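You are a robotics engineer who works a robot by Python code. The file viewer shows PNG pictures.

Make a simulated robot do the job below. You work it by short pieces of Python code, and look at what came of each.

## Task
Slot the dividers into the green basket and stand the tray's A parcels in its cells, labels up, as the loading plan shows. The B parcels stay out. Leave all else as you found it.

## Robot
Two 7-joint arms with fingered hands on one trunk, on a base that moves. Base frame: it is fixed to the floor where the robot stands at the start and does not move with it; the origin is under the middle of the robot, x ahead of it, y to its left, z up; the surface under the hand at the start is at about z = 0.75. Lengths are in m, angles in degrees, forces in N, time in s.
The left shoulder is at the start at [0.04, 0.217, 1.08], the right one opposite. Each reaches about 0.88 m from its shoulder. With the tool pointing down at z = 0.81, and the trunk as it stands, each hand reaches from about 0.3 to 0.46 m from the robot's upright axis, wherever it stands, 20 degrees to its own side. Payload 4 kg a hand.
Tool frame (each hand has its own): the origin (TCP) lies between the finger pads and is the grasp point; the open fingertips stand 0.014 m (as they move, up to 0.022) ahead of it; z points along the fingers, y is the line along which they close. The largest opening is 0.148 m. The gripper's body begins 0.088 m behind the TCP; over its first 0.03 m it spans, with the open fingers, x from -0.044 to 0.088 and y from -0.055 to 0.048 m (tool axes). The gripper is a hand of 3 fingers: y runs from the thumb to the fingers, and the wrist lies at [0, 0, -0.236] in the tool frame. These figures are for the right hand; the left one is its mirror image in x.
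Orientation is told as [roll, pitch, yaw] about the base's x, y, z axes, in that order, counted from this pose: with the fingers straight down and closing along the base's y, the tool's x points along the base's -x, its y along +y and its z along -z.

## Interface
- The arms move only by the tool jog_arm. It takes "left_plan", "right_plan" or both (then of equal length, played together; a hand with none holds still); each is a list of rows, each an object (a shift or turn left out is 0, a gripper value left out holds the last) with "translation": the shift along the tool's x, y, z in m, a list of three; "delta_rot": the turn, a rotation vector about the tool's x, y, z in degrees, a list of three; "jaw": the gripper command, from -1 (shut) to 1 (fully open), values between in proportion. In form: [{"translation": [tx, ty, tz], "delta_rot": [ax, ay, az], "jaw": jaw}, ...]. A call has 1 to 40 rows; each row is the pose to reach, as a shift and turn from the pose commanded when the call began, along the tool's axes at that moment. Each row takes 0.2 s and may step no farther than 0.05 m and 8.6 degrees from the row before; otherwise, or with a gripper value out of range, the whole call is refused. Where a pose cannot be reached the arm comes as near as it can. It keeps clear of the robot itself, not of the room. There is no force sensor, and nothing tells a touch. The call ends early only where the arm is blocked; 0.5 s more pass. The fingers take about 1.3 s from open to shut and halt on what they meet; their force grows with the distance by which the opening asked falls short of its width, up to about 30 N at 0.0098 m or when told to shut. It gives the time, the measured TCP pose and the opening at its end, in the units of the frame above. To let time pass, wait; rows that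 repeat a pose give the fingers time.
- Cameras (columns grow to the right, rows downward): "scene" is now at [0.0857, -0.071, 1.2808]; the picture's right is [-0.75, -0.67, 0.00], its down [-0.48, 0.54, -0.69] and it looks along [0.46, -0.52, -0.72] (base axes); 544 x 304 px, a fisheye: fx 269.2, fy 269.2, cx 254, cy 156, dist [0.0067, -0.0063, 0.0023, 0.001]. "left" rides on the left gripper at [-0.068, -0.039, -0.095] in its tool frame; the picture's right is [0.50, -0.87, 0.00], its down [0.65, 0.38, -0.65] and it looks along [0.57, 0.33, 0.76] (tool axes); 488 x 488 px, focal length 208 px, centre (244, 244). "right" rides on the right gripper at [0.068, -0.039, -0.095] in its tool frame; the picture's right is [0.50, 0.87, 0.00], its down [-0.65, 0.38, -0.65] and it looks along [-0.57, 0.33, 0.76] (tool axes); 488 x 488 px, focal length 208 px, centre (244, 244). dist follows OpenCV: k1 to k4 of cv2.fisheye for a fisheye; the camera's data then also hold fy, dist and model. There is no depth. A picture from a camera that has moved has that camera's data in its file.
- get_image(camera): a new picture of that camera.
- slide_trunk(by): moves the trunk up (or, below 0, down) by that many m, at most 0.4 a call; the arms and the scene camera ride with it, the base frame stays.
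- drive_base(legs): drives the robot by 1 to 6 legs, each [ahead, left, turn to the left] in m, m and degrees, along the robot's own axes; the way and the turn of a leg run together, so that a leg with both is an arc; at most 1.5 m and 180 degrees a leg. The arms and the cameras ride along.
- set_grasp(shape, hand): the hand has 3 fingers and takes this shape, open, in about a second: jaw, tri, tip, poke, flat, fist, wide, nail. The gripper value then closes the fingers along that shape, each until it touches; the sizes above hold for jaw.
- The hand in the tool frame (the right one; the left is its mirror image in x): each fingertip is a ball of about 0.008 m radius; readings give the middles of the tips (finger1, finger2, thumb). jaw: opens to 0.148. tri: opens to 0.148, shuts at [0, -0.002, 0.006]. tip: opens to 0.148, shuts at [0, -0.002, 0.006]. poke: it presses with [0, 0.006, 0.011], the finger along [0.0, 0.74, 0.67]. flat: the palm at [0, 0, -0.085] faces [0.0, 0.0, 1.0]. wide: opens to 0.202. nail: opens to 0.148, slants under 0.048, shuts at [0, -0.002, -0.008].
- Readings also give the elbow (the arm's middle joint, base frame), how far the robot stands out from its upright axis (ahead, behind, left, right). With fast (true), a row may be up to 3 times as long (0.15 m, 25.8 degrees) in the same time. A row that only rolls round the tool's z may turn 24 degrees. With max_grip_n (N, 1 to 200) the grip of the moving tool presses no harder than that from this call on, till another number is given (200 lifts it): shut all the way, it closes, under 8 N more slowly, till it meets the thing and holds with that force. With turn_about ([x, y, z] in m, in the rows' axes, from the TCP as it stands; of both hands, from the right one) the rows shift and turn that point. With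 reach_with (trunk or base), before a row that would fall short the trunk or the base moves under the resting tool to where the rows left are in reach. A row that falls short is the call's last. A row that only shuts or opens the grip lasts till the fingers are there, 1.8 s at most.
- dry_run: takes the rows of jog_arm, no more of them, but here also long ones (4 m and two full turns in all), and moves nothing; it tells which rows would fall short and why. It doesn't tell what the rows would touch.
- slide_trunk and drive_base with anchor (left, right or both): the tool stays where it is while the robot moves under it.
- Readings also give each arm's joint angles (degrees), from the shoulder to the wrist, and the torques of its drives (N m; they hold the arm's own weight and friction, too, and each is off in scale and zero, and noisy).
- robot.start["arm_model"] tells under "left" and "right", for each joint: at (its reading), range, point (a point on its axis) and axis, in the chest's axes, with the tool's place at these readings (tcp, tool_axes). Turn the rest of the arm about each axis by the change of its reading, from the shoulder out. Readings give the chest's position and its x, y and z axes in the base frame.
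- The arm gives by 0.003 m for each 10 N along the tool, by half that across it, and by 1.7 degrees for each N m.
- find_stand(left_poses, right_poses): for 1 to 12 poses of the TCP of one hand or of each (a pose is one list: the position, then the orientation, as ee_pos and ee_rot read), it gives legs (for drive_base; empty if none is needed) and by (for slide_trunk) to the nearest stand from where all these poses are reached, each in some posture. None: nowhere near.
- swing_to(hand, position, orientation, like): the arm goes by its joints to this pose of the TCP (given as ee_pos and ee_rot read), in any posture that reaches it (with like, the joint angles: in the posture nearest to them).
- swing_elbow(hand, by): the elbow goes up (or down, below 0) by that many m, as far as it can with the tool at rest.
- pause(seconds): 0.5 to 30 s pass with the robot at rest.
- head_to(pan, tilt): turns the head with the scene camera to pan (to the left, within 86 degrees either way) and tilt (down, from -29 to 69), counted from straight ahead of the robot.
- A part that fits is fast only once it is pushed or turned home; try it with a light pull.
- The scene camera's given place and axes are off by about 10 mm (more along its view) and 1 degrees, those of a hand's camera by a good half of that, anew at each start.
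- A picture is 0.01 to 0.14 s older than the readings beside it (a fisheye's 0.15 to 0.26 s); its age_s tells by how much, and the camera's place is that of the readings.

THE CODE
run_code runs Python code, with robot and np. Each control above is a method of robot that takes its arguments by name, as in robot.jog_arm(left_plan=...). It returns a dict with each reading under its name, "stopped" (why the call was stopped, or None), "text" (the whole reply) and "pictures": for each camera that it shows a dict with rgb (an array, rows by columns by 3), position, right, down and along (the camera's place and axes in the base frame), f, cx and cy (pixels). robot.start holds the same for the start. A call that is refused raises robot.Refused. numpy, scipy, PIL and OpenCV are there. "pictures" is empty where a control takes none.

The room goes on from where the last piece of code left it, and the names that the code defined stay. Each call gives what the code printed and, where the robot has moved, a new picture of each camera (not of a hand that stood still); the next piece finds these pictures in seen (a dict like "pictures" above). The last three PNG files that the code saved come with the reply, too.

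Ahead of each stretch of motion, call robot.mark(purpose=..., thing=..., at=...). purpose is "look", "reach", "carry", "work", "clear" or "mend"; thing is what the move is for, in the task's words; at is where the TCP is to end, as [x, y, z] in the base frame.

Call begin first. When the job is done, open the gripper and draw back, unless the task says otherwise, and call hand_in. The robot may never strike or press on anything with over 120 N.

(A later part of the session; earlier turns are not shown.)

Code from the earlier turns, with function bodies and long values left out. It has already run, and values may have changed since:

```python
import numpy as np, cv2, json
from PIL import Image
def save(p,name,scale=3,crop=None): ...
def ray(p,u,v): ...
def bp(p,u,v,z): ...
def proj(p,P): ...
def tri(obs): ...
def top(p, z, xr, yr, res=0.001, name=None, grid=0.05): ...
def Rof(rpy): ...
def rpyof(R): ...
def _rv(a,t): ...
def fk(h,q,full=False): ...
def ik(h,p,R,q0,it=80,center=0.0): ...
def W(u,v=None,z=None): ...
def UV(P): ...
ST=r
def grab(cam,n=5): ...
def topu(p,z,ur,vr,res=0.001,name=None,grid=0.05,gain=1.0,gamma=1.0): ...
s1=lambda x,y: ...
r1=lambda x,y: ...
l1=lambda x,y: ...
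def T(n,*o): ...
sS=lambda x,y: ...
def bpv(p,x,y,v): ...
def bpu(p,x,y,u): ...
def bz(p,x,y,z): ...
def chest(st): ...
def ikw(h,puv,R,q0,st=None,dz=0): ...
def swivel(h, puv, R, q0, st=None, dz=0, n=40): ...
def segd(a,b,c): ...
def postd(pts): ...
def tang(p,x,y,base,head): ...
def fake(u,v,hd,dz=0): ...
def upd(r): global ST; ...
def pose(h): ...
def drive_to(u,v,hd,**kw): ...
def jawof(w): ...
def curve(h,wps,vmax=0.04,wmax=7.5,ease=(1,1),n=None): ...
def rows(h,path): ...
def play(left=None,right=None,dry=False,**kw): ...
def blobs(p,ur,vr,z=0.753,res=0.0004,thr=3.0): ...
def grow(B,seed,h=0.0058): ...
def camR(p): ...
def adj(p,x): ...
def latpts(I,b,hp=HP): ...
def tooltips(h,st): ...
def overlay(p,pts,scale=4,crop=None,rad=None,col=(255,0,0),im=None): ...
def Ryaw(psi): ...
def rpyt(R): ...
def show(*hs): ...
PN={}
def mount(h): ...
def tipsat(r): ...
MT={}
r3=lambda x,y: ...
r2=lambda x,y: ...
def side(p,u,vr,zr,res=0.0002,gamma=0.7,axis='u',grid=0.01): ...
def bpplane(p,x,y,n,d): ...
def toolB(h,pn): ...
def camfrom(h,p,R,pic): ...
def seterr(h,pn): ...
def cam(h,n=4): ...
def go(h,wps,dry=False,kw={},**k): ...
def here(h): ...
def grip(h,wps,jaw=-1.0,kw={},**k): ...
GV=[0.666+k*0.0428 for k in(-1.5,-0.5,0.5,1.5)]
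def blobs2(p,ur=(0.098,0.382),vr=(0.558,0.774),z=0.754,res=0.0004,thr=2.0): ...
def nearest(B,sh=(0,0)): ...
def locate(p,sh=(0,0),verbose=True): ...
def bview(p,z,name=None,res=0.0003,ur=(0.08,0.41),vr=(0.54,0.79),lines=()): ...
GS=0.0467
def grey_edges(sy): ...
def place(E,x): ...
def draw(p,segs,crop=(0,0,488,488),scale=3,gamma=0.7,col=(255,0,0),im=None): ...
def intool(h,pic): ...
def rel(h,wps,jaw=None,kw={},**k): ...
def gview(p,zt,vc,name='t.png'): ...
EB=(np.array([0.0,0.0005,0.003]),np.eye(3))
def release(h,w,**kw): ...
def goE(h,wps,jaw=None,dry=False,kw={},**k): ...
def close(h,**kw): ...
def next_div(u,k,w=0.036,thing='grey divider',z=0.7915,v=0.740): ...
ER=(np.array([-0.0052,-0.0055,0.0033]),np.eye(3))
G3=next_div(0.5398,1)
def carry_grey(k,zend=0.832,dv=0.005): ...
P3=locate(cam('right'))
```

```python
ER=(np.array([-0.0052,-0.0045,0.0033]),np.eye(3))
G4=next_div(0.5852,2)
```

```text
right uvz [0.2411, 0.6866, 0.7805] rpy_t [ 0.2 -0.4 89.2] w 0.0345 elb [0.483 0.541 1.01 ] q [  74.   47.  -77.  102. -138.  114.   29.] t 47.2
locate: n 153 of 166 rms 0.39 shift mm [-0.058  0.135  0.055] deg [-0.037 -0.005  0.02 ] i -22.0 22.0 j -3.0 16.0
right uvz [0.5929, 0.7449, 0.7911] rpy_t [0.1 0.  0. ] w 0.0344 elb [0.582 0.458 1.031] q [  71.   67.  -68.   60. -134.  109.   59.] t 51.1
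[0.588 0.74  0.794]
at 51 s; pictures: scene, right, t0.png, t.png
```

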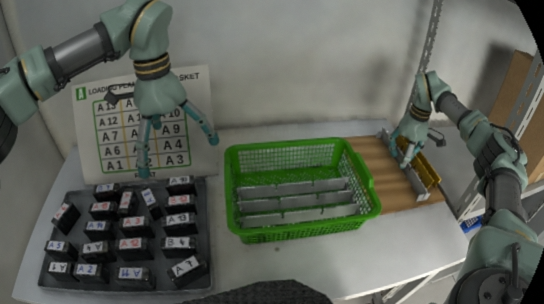

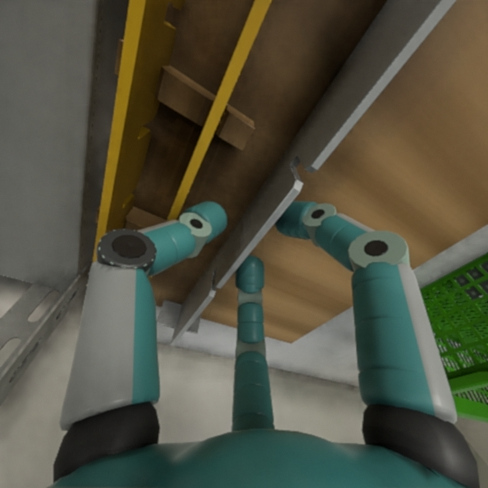

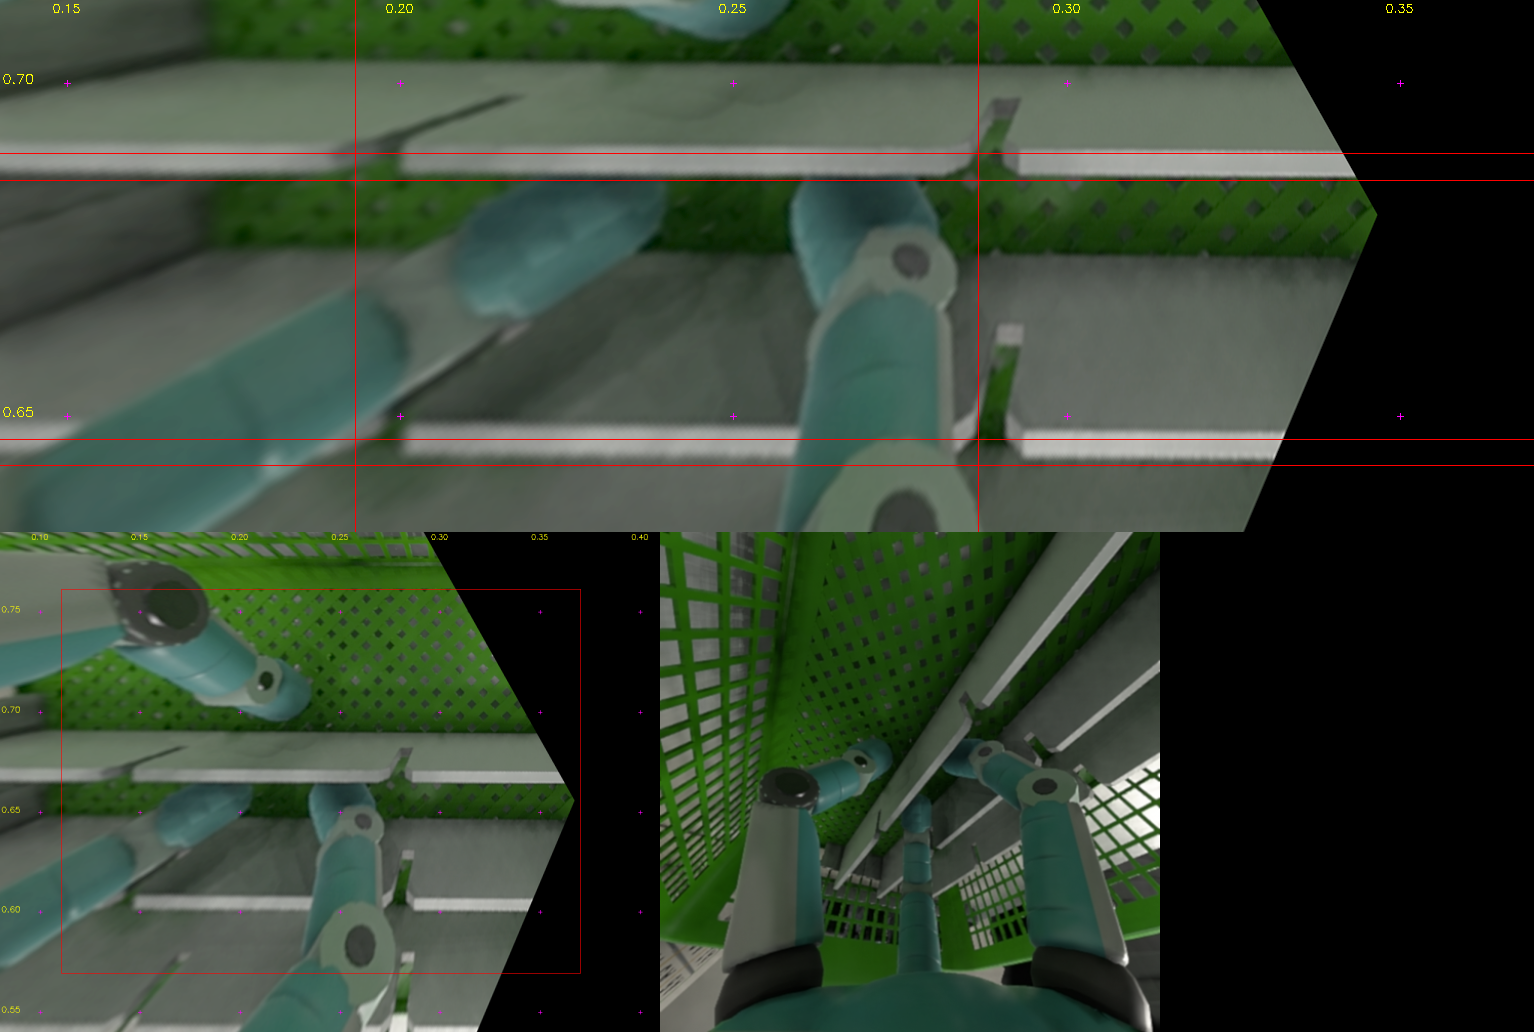

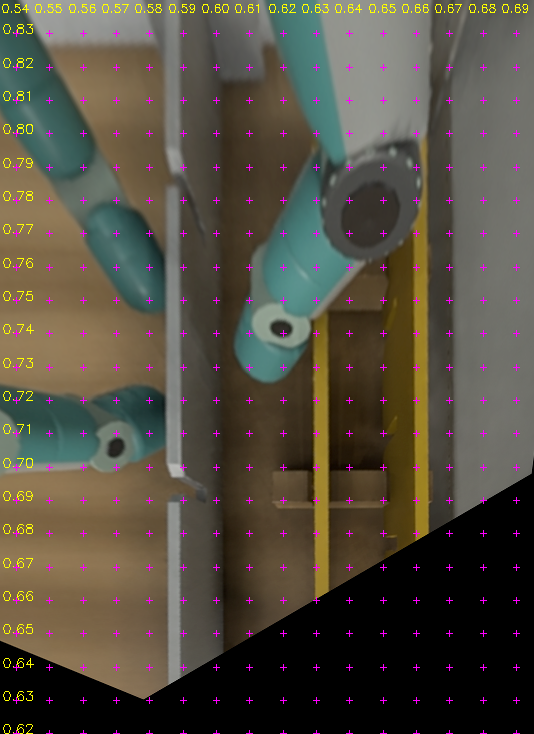

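```python
close('right'); print(ST['right_fingertips'])
P1=carry_grey(3,dv=0.003)
m=MT['right']; print([np.round(bpplane(m,x/2.5,y/2.5,np.array([1.,0,0]),0.0095)[1:]*1000,1).tolist() for x,y in((410,637),(348,640),(390,637),(330,640))])
```

```text
right uvz [0.5931, 0.7449, 0.7912] rpy_t [ 0.1  0.  -0.1] w 0.0035 elb [0.582 0.458 1.031] q [  71.   68.  -68.   60. -134.  109.   59.] t 52.7
[[0.0052, 0.0037, 0.0048], [-0.0049, 0.0035, 0.0048], [0.0003, -0.0097, 0.0056]]
right uvz [0.2372, 0.7332, 0.8257] rpy_t [-0.3 -0.2 89.3] w 0.0034 elb [0.461 0.556 1.042] q [  82.   44.  -79.   91. -135.  117.   21.] t 56.8
locate: n 90 of 102 rms 0.22 shift mm [-1.147 -1.555  0.369] deg [0.019 0.071 0.161] i -12.0 20.0 j -3.0 16.0
right tool in basket frame [0.2361, 0.732, 0.8291] [-0.32 -0.27 89.41] err mm [-1.148 -1.21   3.438] [0.019 0.071 0.161]
[[-40.7, -41.2], [-47.3, -45.2], [-43.0, -42.4], [-49.1, -46.2]]
at 57 s; pictures: scene, right, t.png
```

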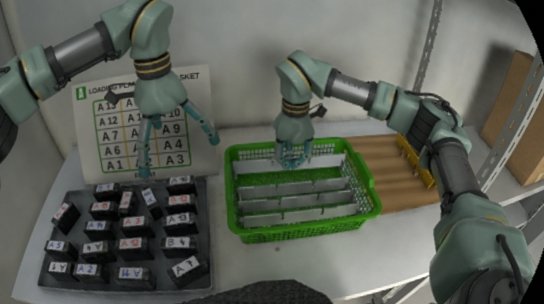

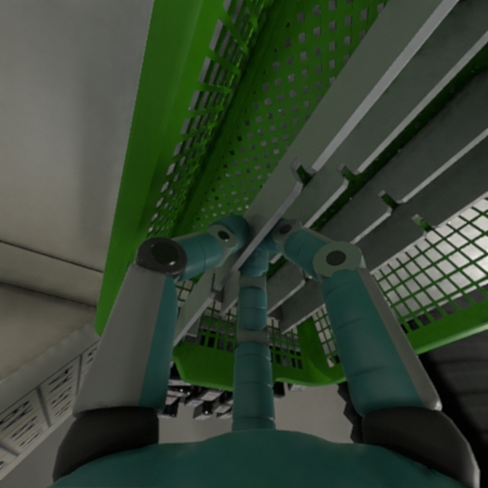

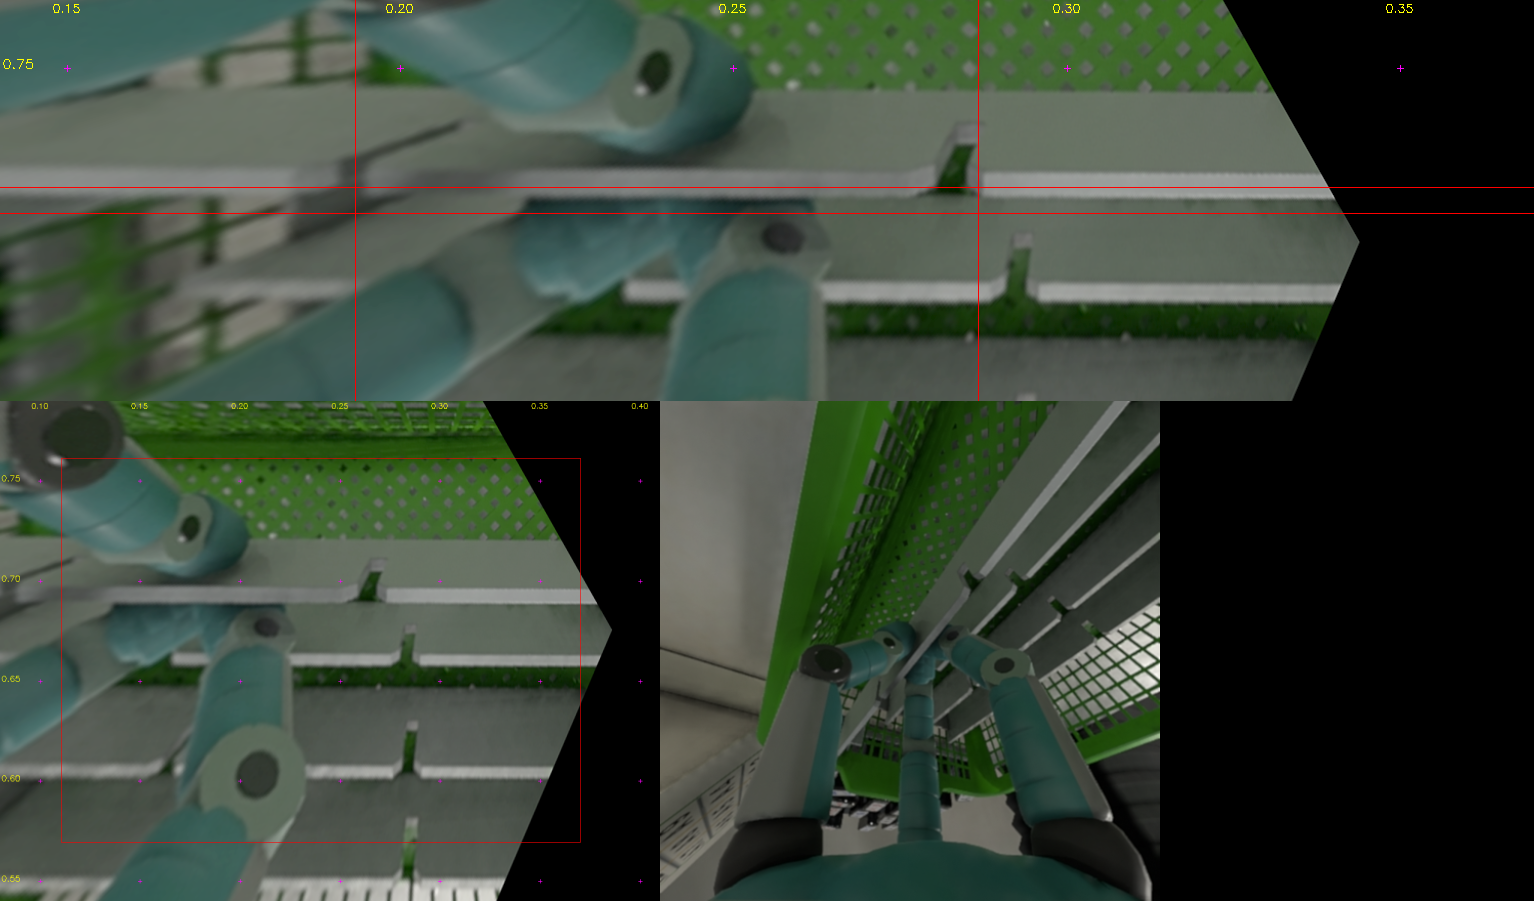

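```python
rel('right',[(0.0052,0.0005,-0.010,0.1),(0.0053,0.0005,-0.031,0.1),(0.0053,-0.002,-0.039,0.1),(0.0053,-0.0023,-0.0426,0.1)],vmax=0.01)
P3=locate(cam('right')); seterr('right',P3); print(ST['right_fingertips'])
gview(P3,0.7943,(0.66,0.75))
```

```text
right uvz [0.2428, 0.7297, 0.784] rpy_t [-0.3  0.4 89.8] w 0.0034 elb [0.463 0.554 1.013] q [  76.   44.  -77.   91. -138.  114.   21.] t 58.3
locate: n 71 of 80 rms 0.35 shift mm [ 0.22   1.269 -0.516] deg [-0.407  0.104 -0.143] i -19.0 21.0 j 4.0 17.0
right tool in basket frame [0.2416, 0.7293, 0.7873] [ 0.09  0.22 89.87] err mm [-1.198 -0.434  3.333] [-0.388  0.176  0.017]
[[0.0052, 0.0037, 0.0048], [-0.0049, 0.0035, 0.0048], [0.0004, -0.0092, 0.0048]]
at 58 s; pictures: scene, right, t.png
```

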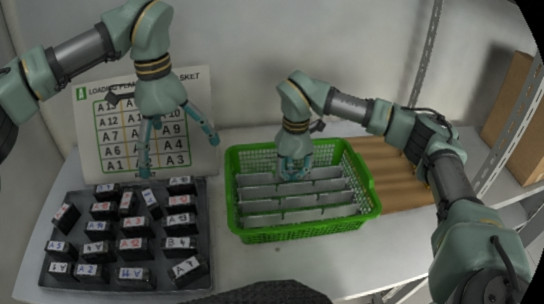

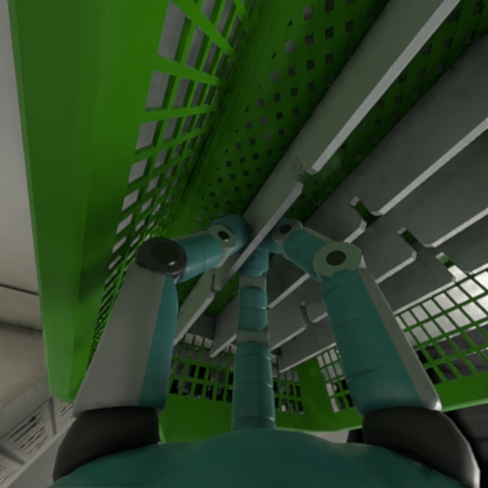

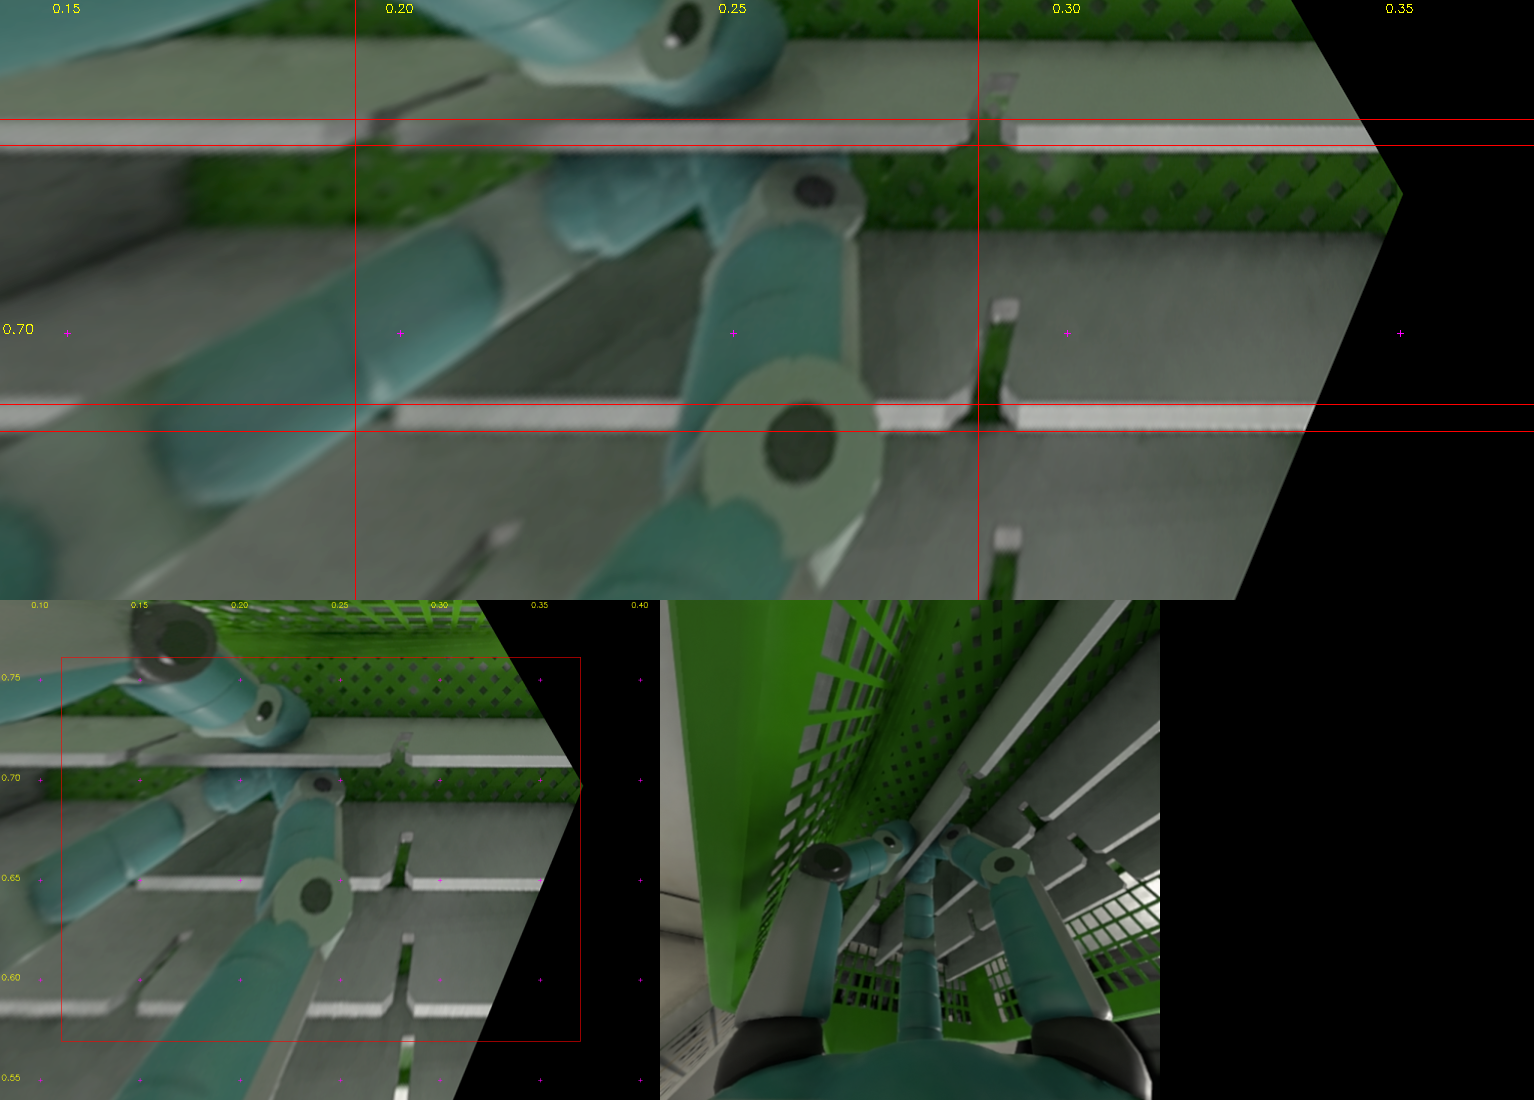

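```python
c=side(G3,0.629,(0.66,0.87),(0.75,0.81),0.00014,gamma=0.55)
d=side(G4,0.6595,(0.66,0.87),(0.75,0.81),0.00014,gamma=0.55)
e=side(PN['R3'],0.6288,(0.66,0.87),(0.75,0.81),0.00014,gamma=0.55)
Image.fromarray(np.vstack([c,d,e])).save('t.png')
gview(P3,0.7943,(0.585,0.745),'t2.png')
```

```text
at 58 s; pictures: t.png, t2.png
```

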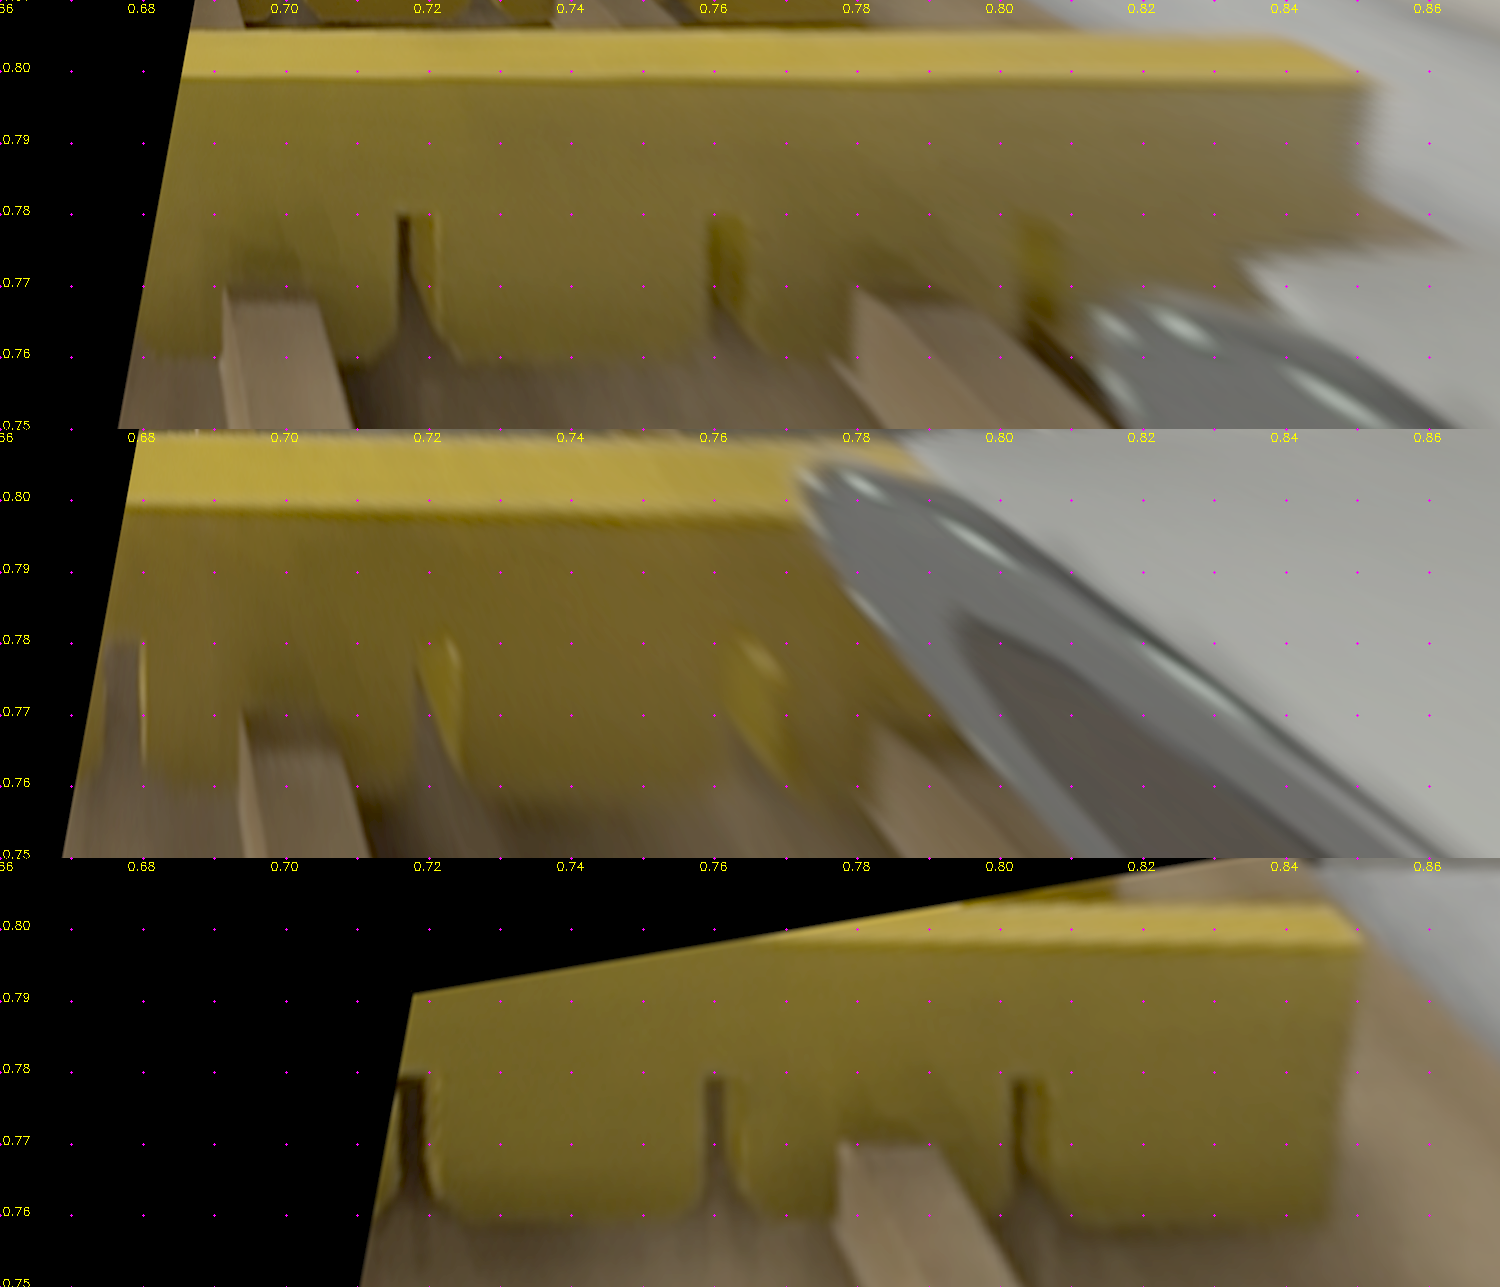

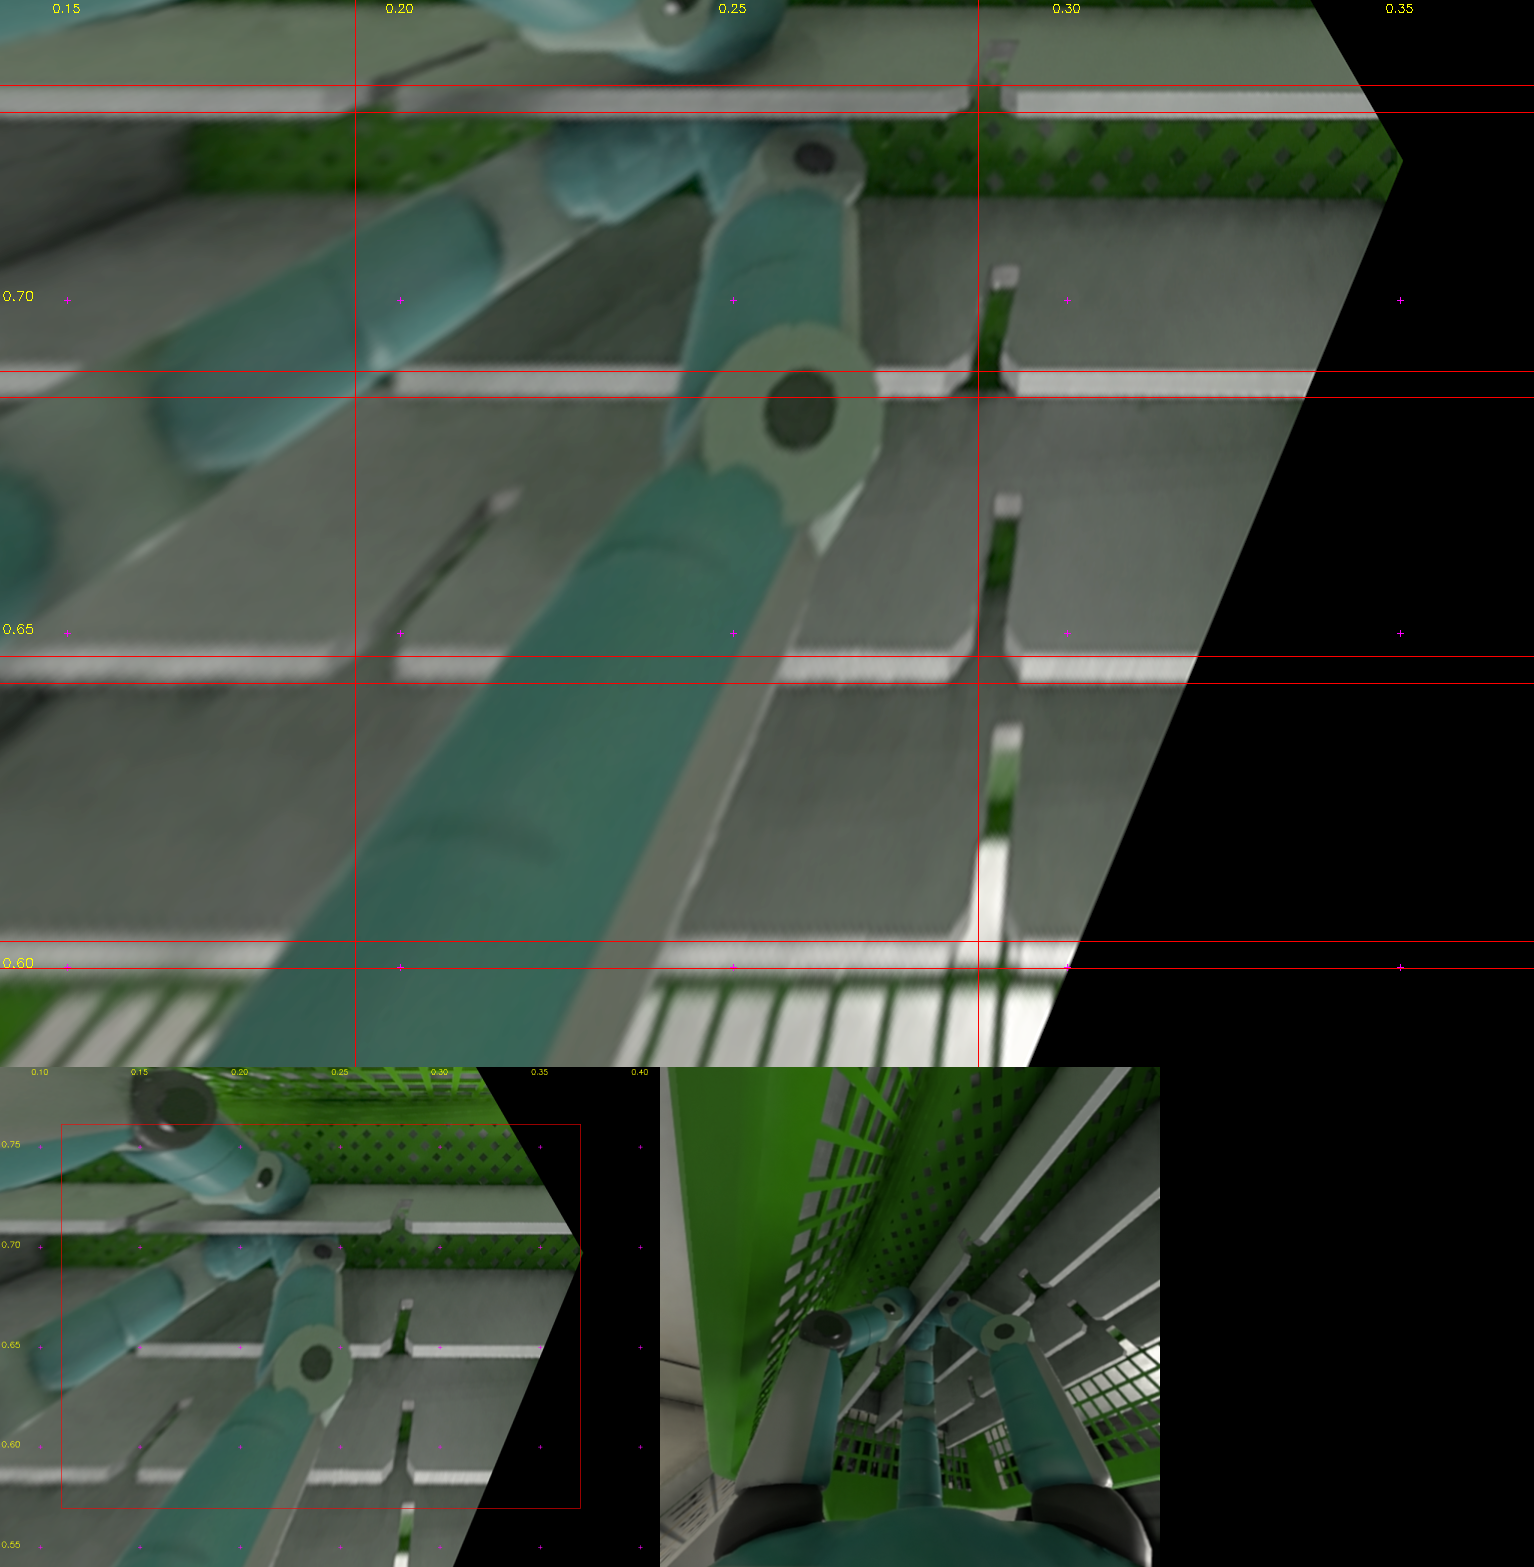

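```python
robot.mark(purpose='clear',thing='grey divider',at=W(0.24,GV[3],0.84).tolist())
release('right',0.025)
Pq=locate(cam('right')); gview(Pq,0.7943,(0.63,0.745),'t0.png')
h0=here('right'); u,v=0.6575,0.7405
robot.mark(purpose='reach',thing='yellow divider',at=W(u,v,0.793).tolist())
wp=[([h0[0],h0[1]-0.001,0.83],90,None,EB),([0.28,0.732,0.885],78,None,EB),([0.46,0.738,0.895],35,None,ER),([u-0.03,v,0.855],4,None,ER),([u,v,0.825],0,None,ER),([u,v,0.813],0,None,ER)]
goE('right',wp,vmax=0.04,ease=(1,2))
Y1=cam('right'); topu(Y1,0.7985,(u-0.06,u+0.06),(0.62,0.87),0.0002,'t.png',0.01,gamma=0.8); print(here('right'))
save(grab('scene'),'a.png',5,(340,30,544,260))
```

```text
right uvz [0.2425, 0.7299, 0.7838] rpy_t [-0.2  0.3 89.8] w 0.0253 elb [0.463 0.551 1.013] q [  76.   44.  -77.   91. -138.  114.   21.] t 59.6
locate: n 81 of 91 rms 0.38 shift mm [ 0.241 -3.45  -0.011] deg [ 0.1   -0.072 -0.095] i -22.0 21.0 j 4.0 16.0
right uvz [0.6649, 0.7426, 0.8106] rpy_t [ 0.5  0.2 -0.2] w 0.0258 elb [0.565 0.478 1.05 ] q [  78.   65.  -71.   39. -135.  111.   40.] t 63.9
[0.66  0.738 0.814]
at 64 s; pictures: scene, right, t0.png, t.png, a.png
```

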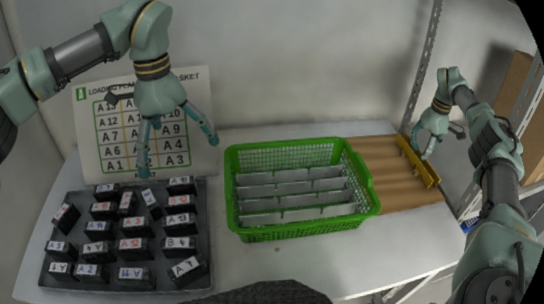

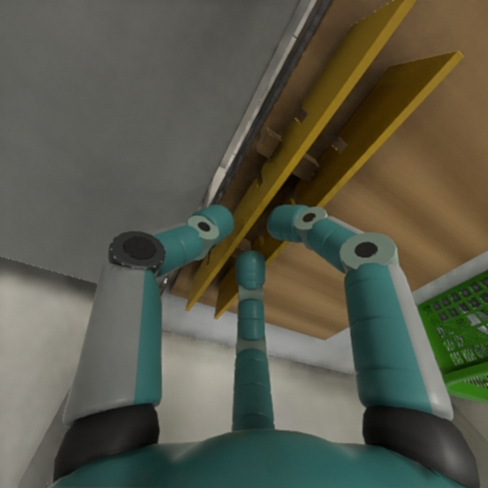

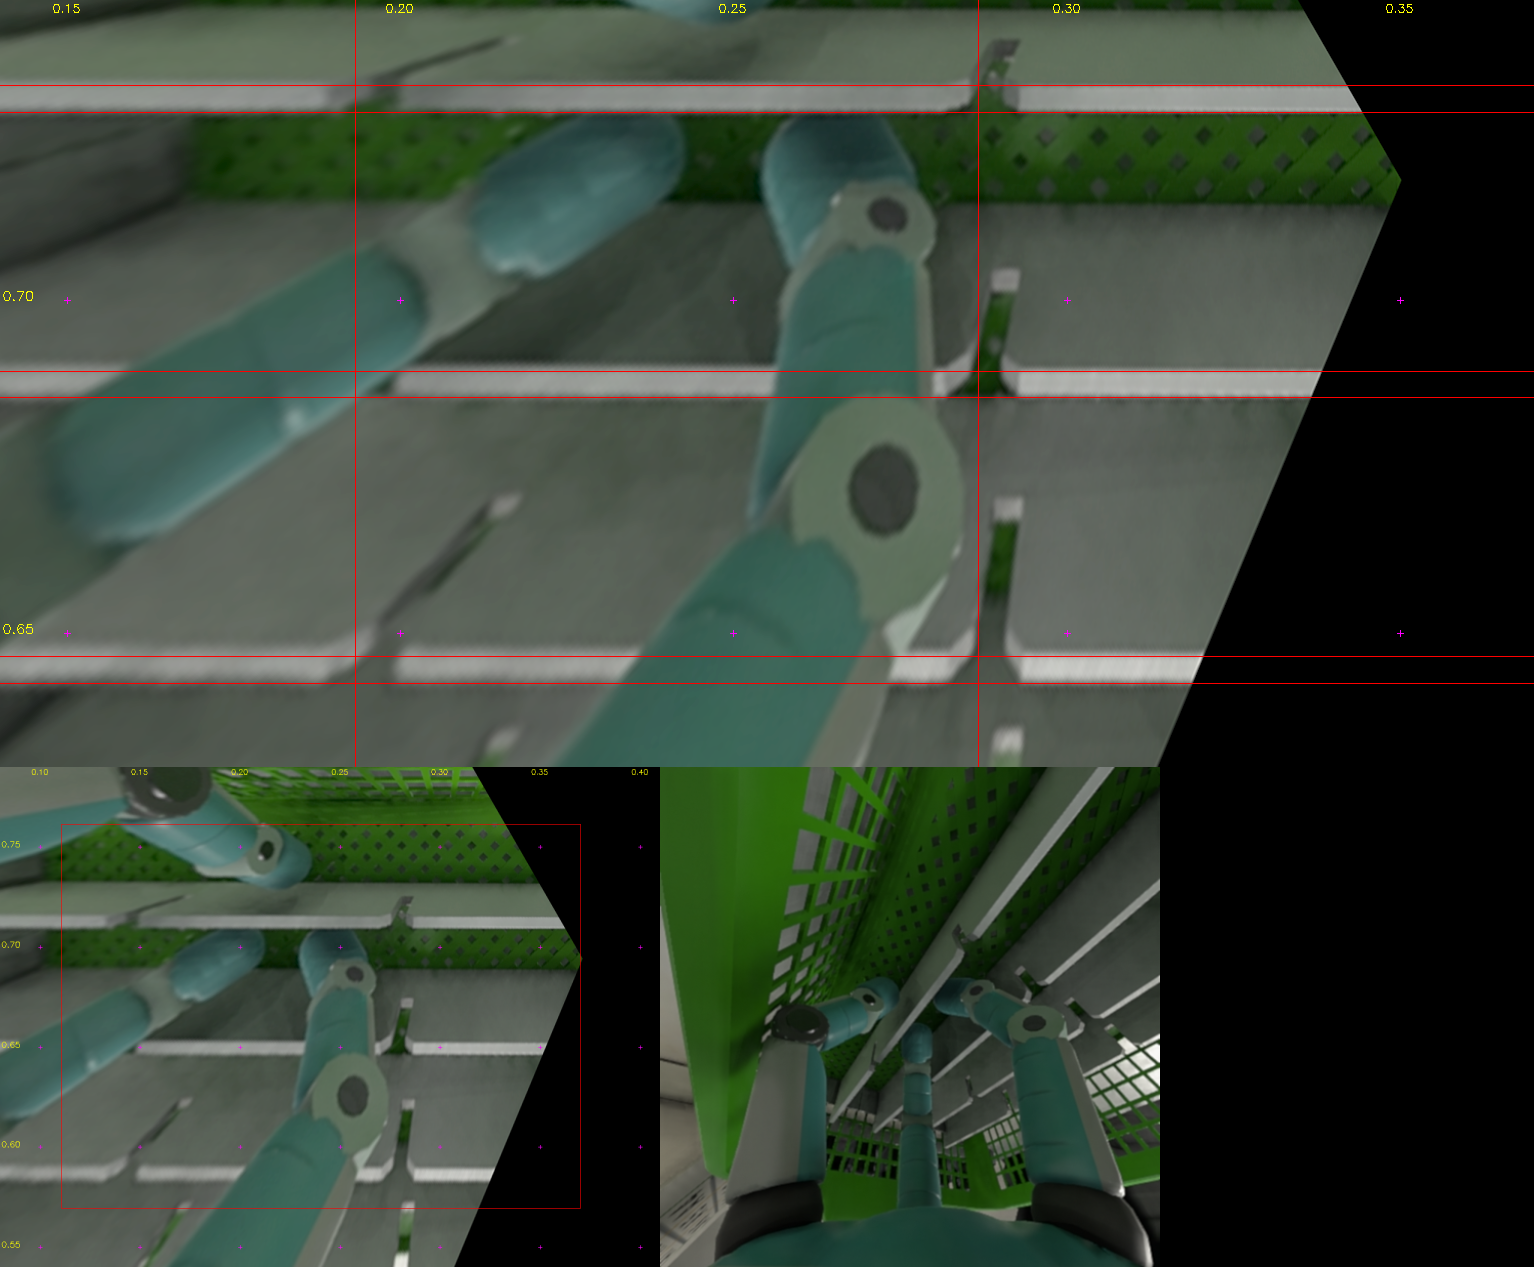

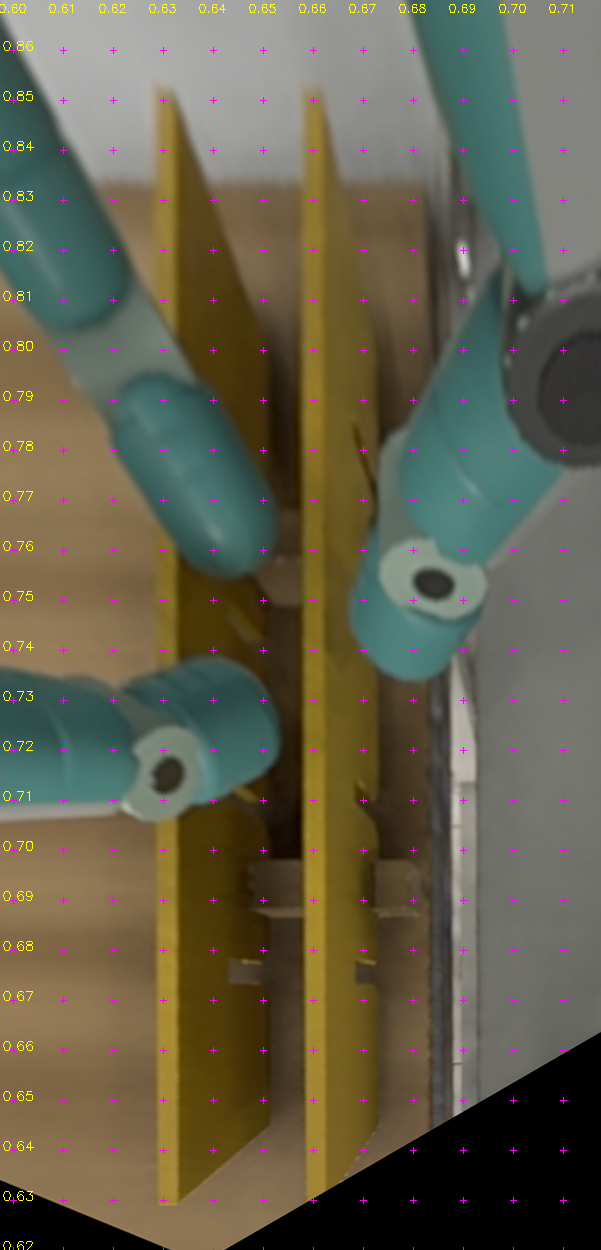

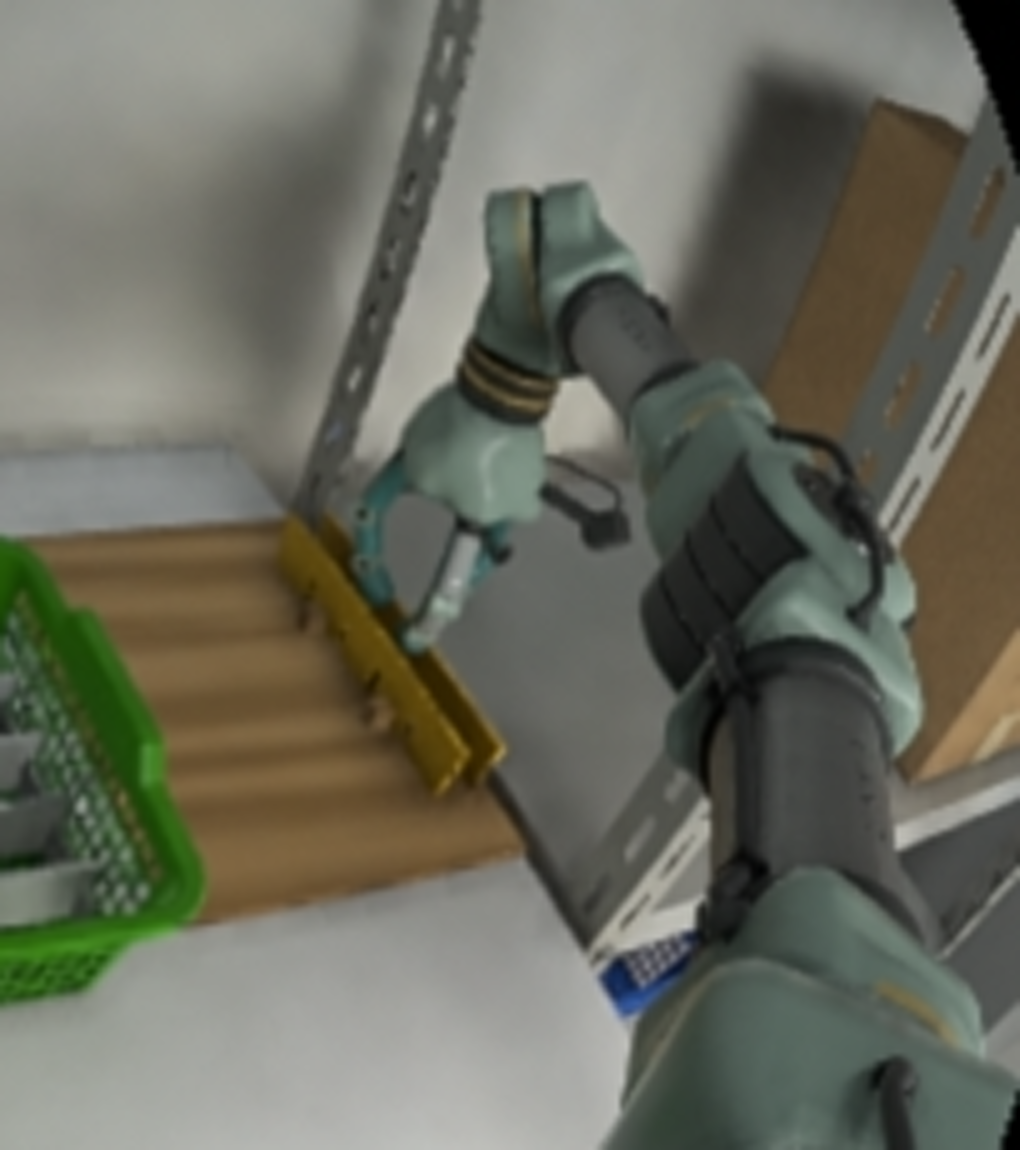

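```python
EB=(np.array([-0.0008,-0.0035,0.0033]),np.eye(3))
rel('right',[(-0.0022,0.0022,-0.006,0),(-0.0022,0.0025,-0.012,0),(-0.0012,0.0025,-0.016,0)],jaw=-1.0,vmax=0.008)
print(ST['right_fingertips'])
Y2=cam('right'); print(here('right'))
a=topu(Y2,0.7985,(0.60,0.72),(0.62,0.87),0.0002,None,0.01,gamma=0.8)
b=cv2.resize(Y2['rgb'],(1250,1250),interpolation=cv2.INTER_CUBIC)
Image.fromarray(np.hstack([a[:1250],b])).save('t.png')
```

```text
right uvz [0.6635, 0.7455, 0.7938] rpy_t [ 0.4  0.2 -0.2] w 0.0026 elb [0.563 0.479 1.04 ] q [  76.   64.  -70.   37. -134.  109.   40.] t 66.5
[[0.0061, 0.0047, 0.005], [-0.0045, 0.0036, 0.0058], [-0.0003, -0.0108, 0.0063]]
[0.658 0.741 0.797]
at 66 s; pictures: scene, right, t.png
```

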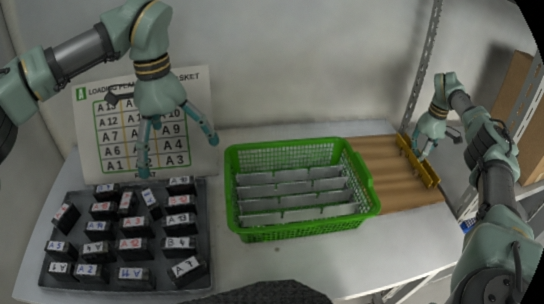

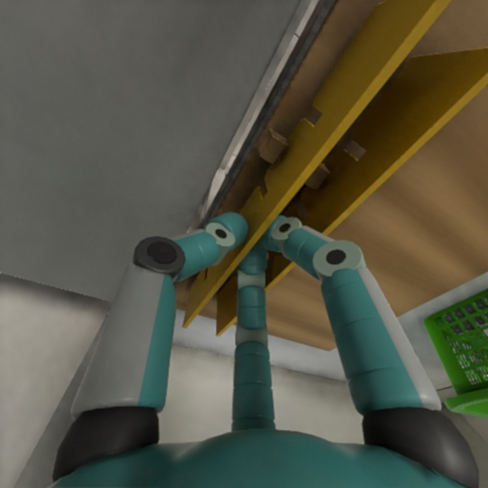

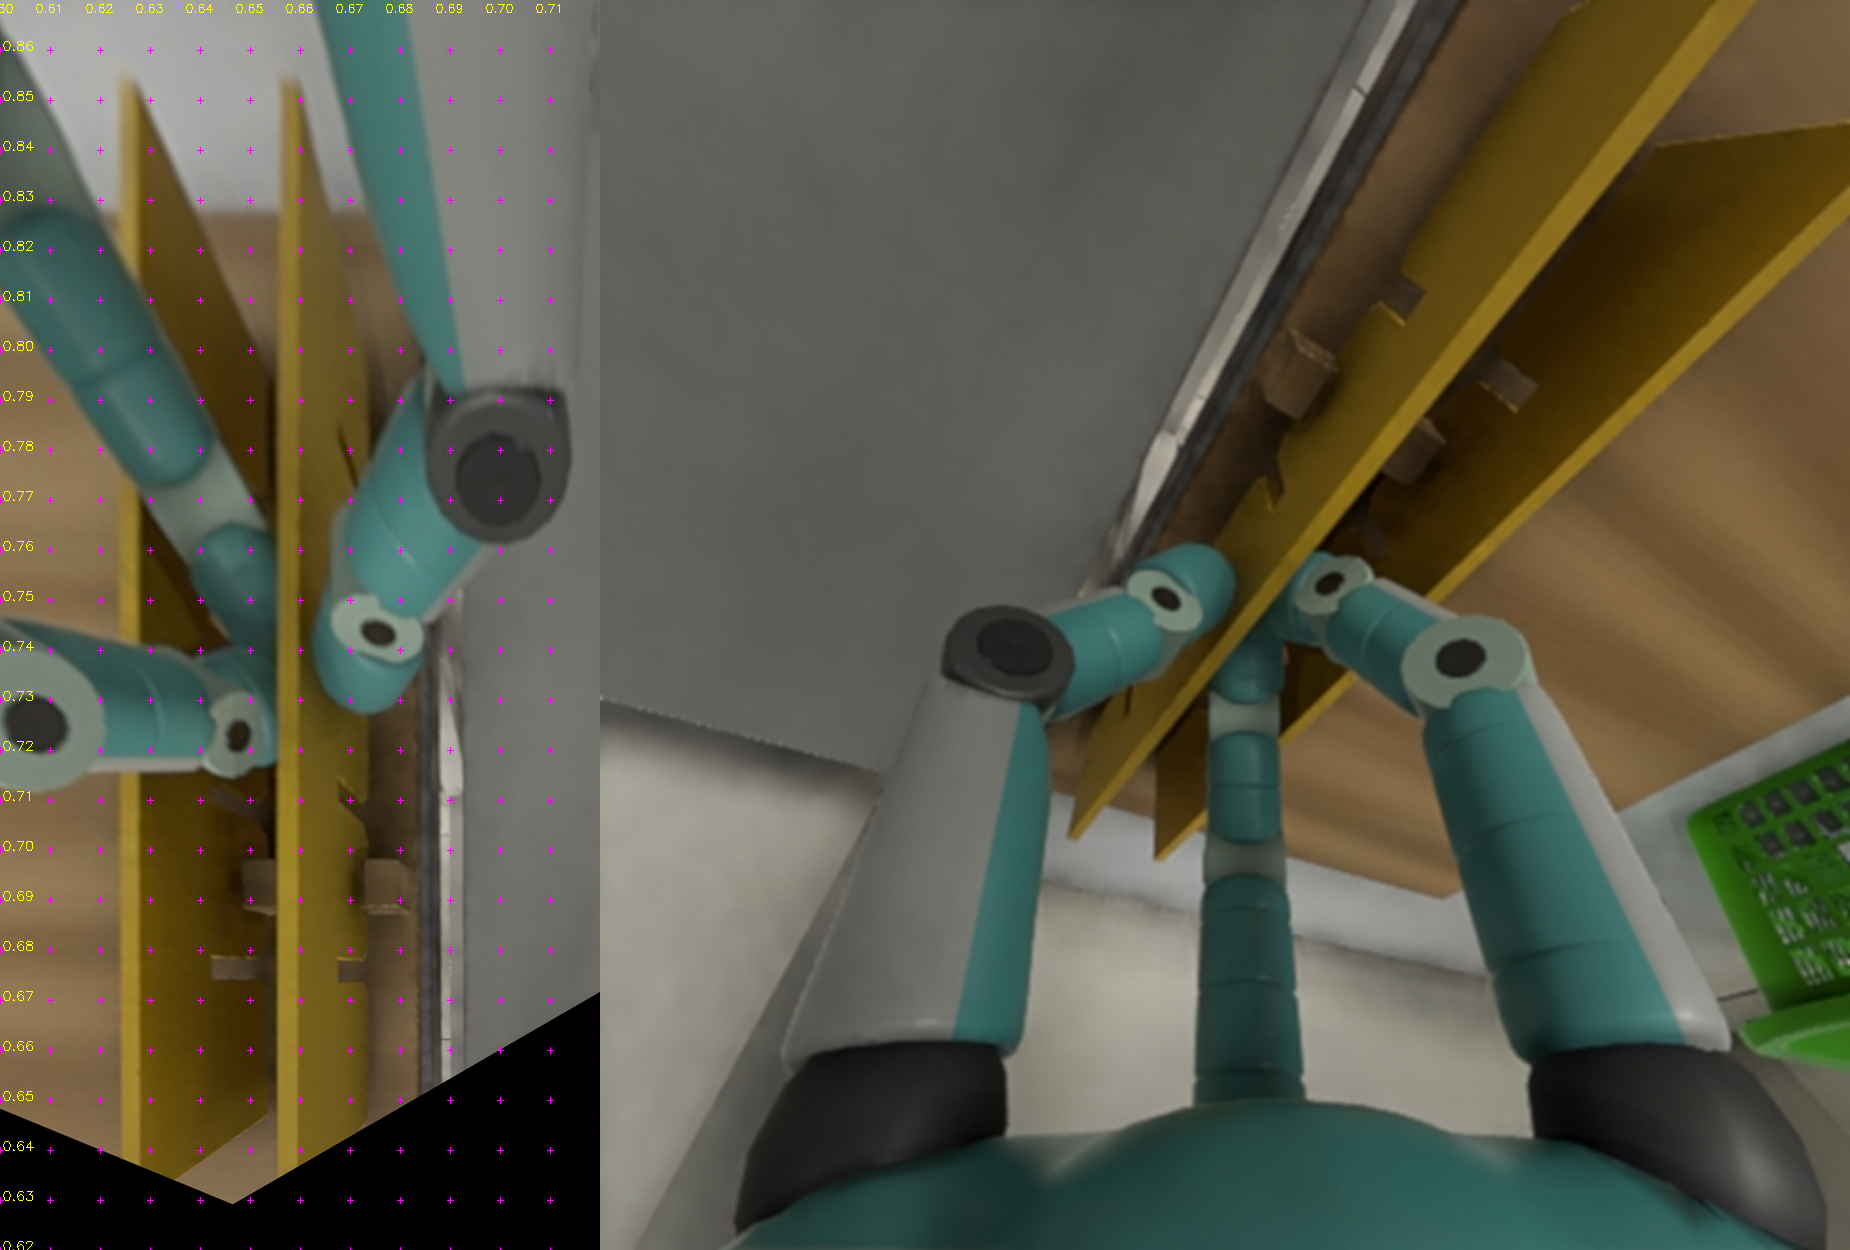

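```python
UY=[0.2405-GS,0.2405+GS]
def carry_yellow(k):
    h0=here('right'); u=UY[k]
    robot.mark(purpose='carry',thing='yellow divider',at=W(u,0.666,0.793).tolist())
    wp=[([h0[0],h0[1],0.83],0,None,ER),([h0[0]-0.05,h0[1],0.885],0,None,ER),([0.46,0.715,0.912],0,None,ER),([u+0.025,0.669,0.90],0,None,EB),([u,0.666,0.868],0,None,EB),([u,0.666,0.842],0,None,EB)]
    goE('right',wp,vmax=0.04,ease=(2,2))
carry_yellow(0)
P1=locate(cam('right')); seterr('right',P1); print(ST['right_fingertips'])
Lq=locate(cam('left'),(0,-0.0034)); seterr('left',Lq)
bview(P1,0.754,'t.png'); save(P1,'a.png',3); save(Lq,'b.png',7,(140,200,340,370))
```

```text
right uvz [0.1936, 0.674, 0.8347] rpy_t [-0.2 -0.2 -0.2] w 0.0033 elb [0.449 0.563 1.022] q [  77.   41.  -72.  105. -143.  127.  118.] t 71.3
locate: n 199 of 215 rms 0.41 shift mm [0.067 4.807 0.506] deg [ 0.022 -0.007 -0.024] i -22.0 23.0 j -17.0 12.0
right tool in basket frame [0.1929, 0.6753, 0.8385] [-0.21 -0.22 -0.17] err mm [-0.695  1.36   3.826] [ 0.022 -0.007 -0.024]
[[0.0054, 0.0037, 0.0052], [-0.0044, 0.004, 0.0054], [-0.0005, -0.0097, 0.0049]]
locate: n 22 of 70 rms 0.16 shift mm [-0.188 -2.503 -1.305] deg [-0.022 -0.062 -0.072] i -22.0 -1.0 j -16.0 15.0
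left tool in basket frame [-0.0204, 0.6616, 0.9717] [ -0.13  -0.25 120.3 ] err mm [-3.062 -3.199  2.831] [-0.05   0.139 -0.05 ]
at 71 s; pictures: scene, right, t.png, a.png, b.png
```

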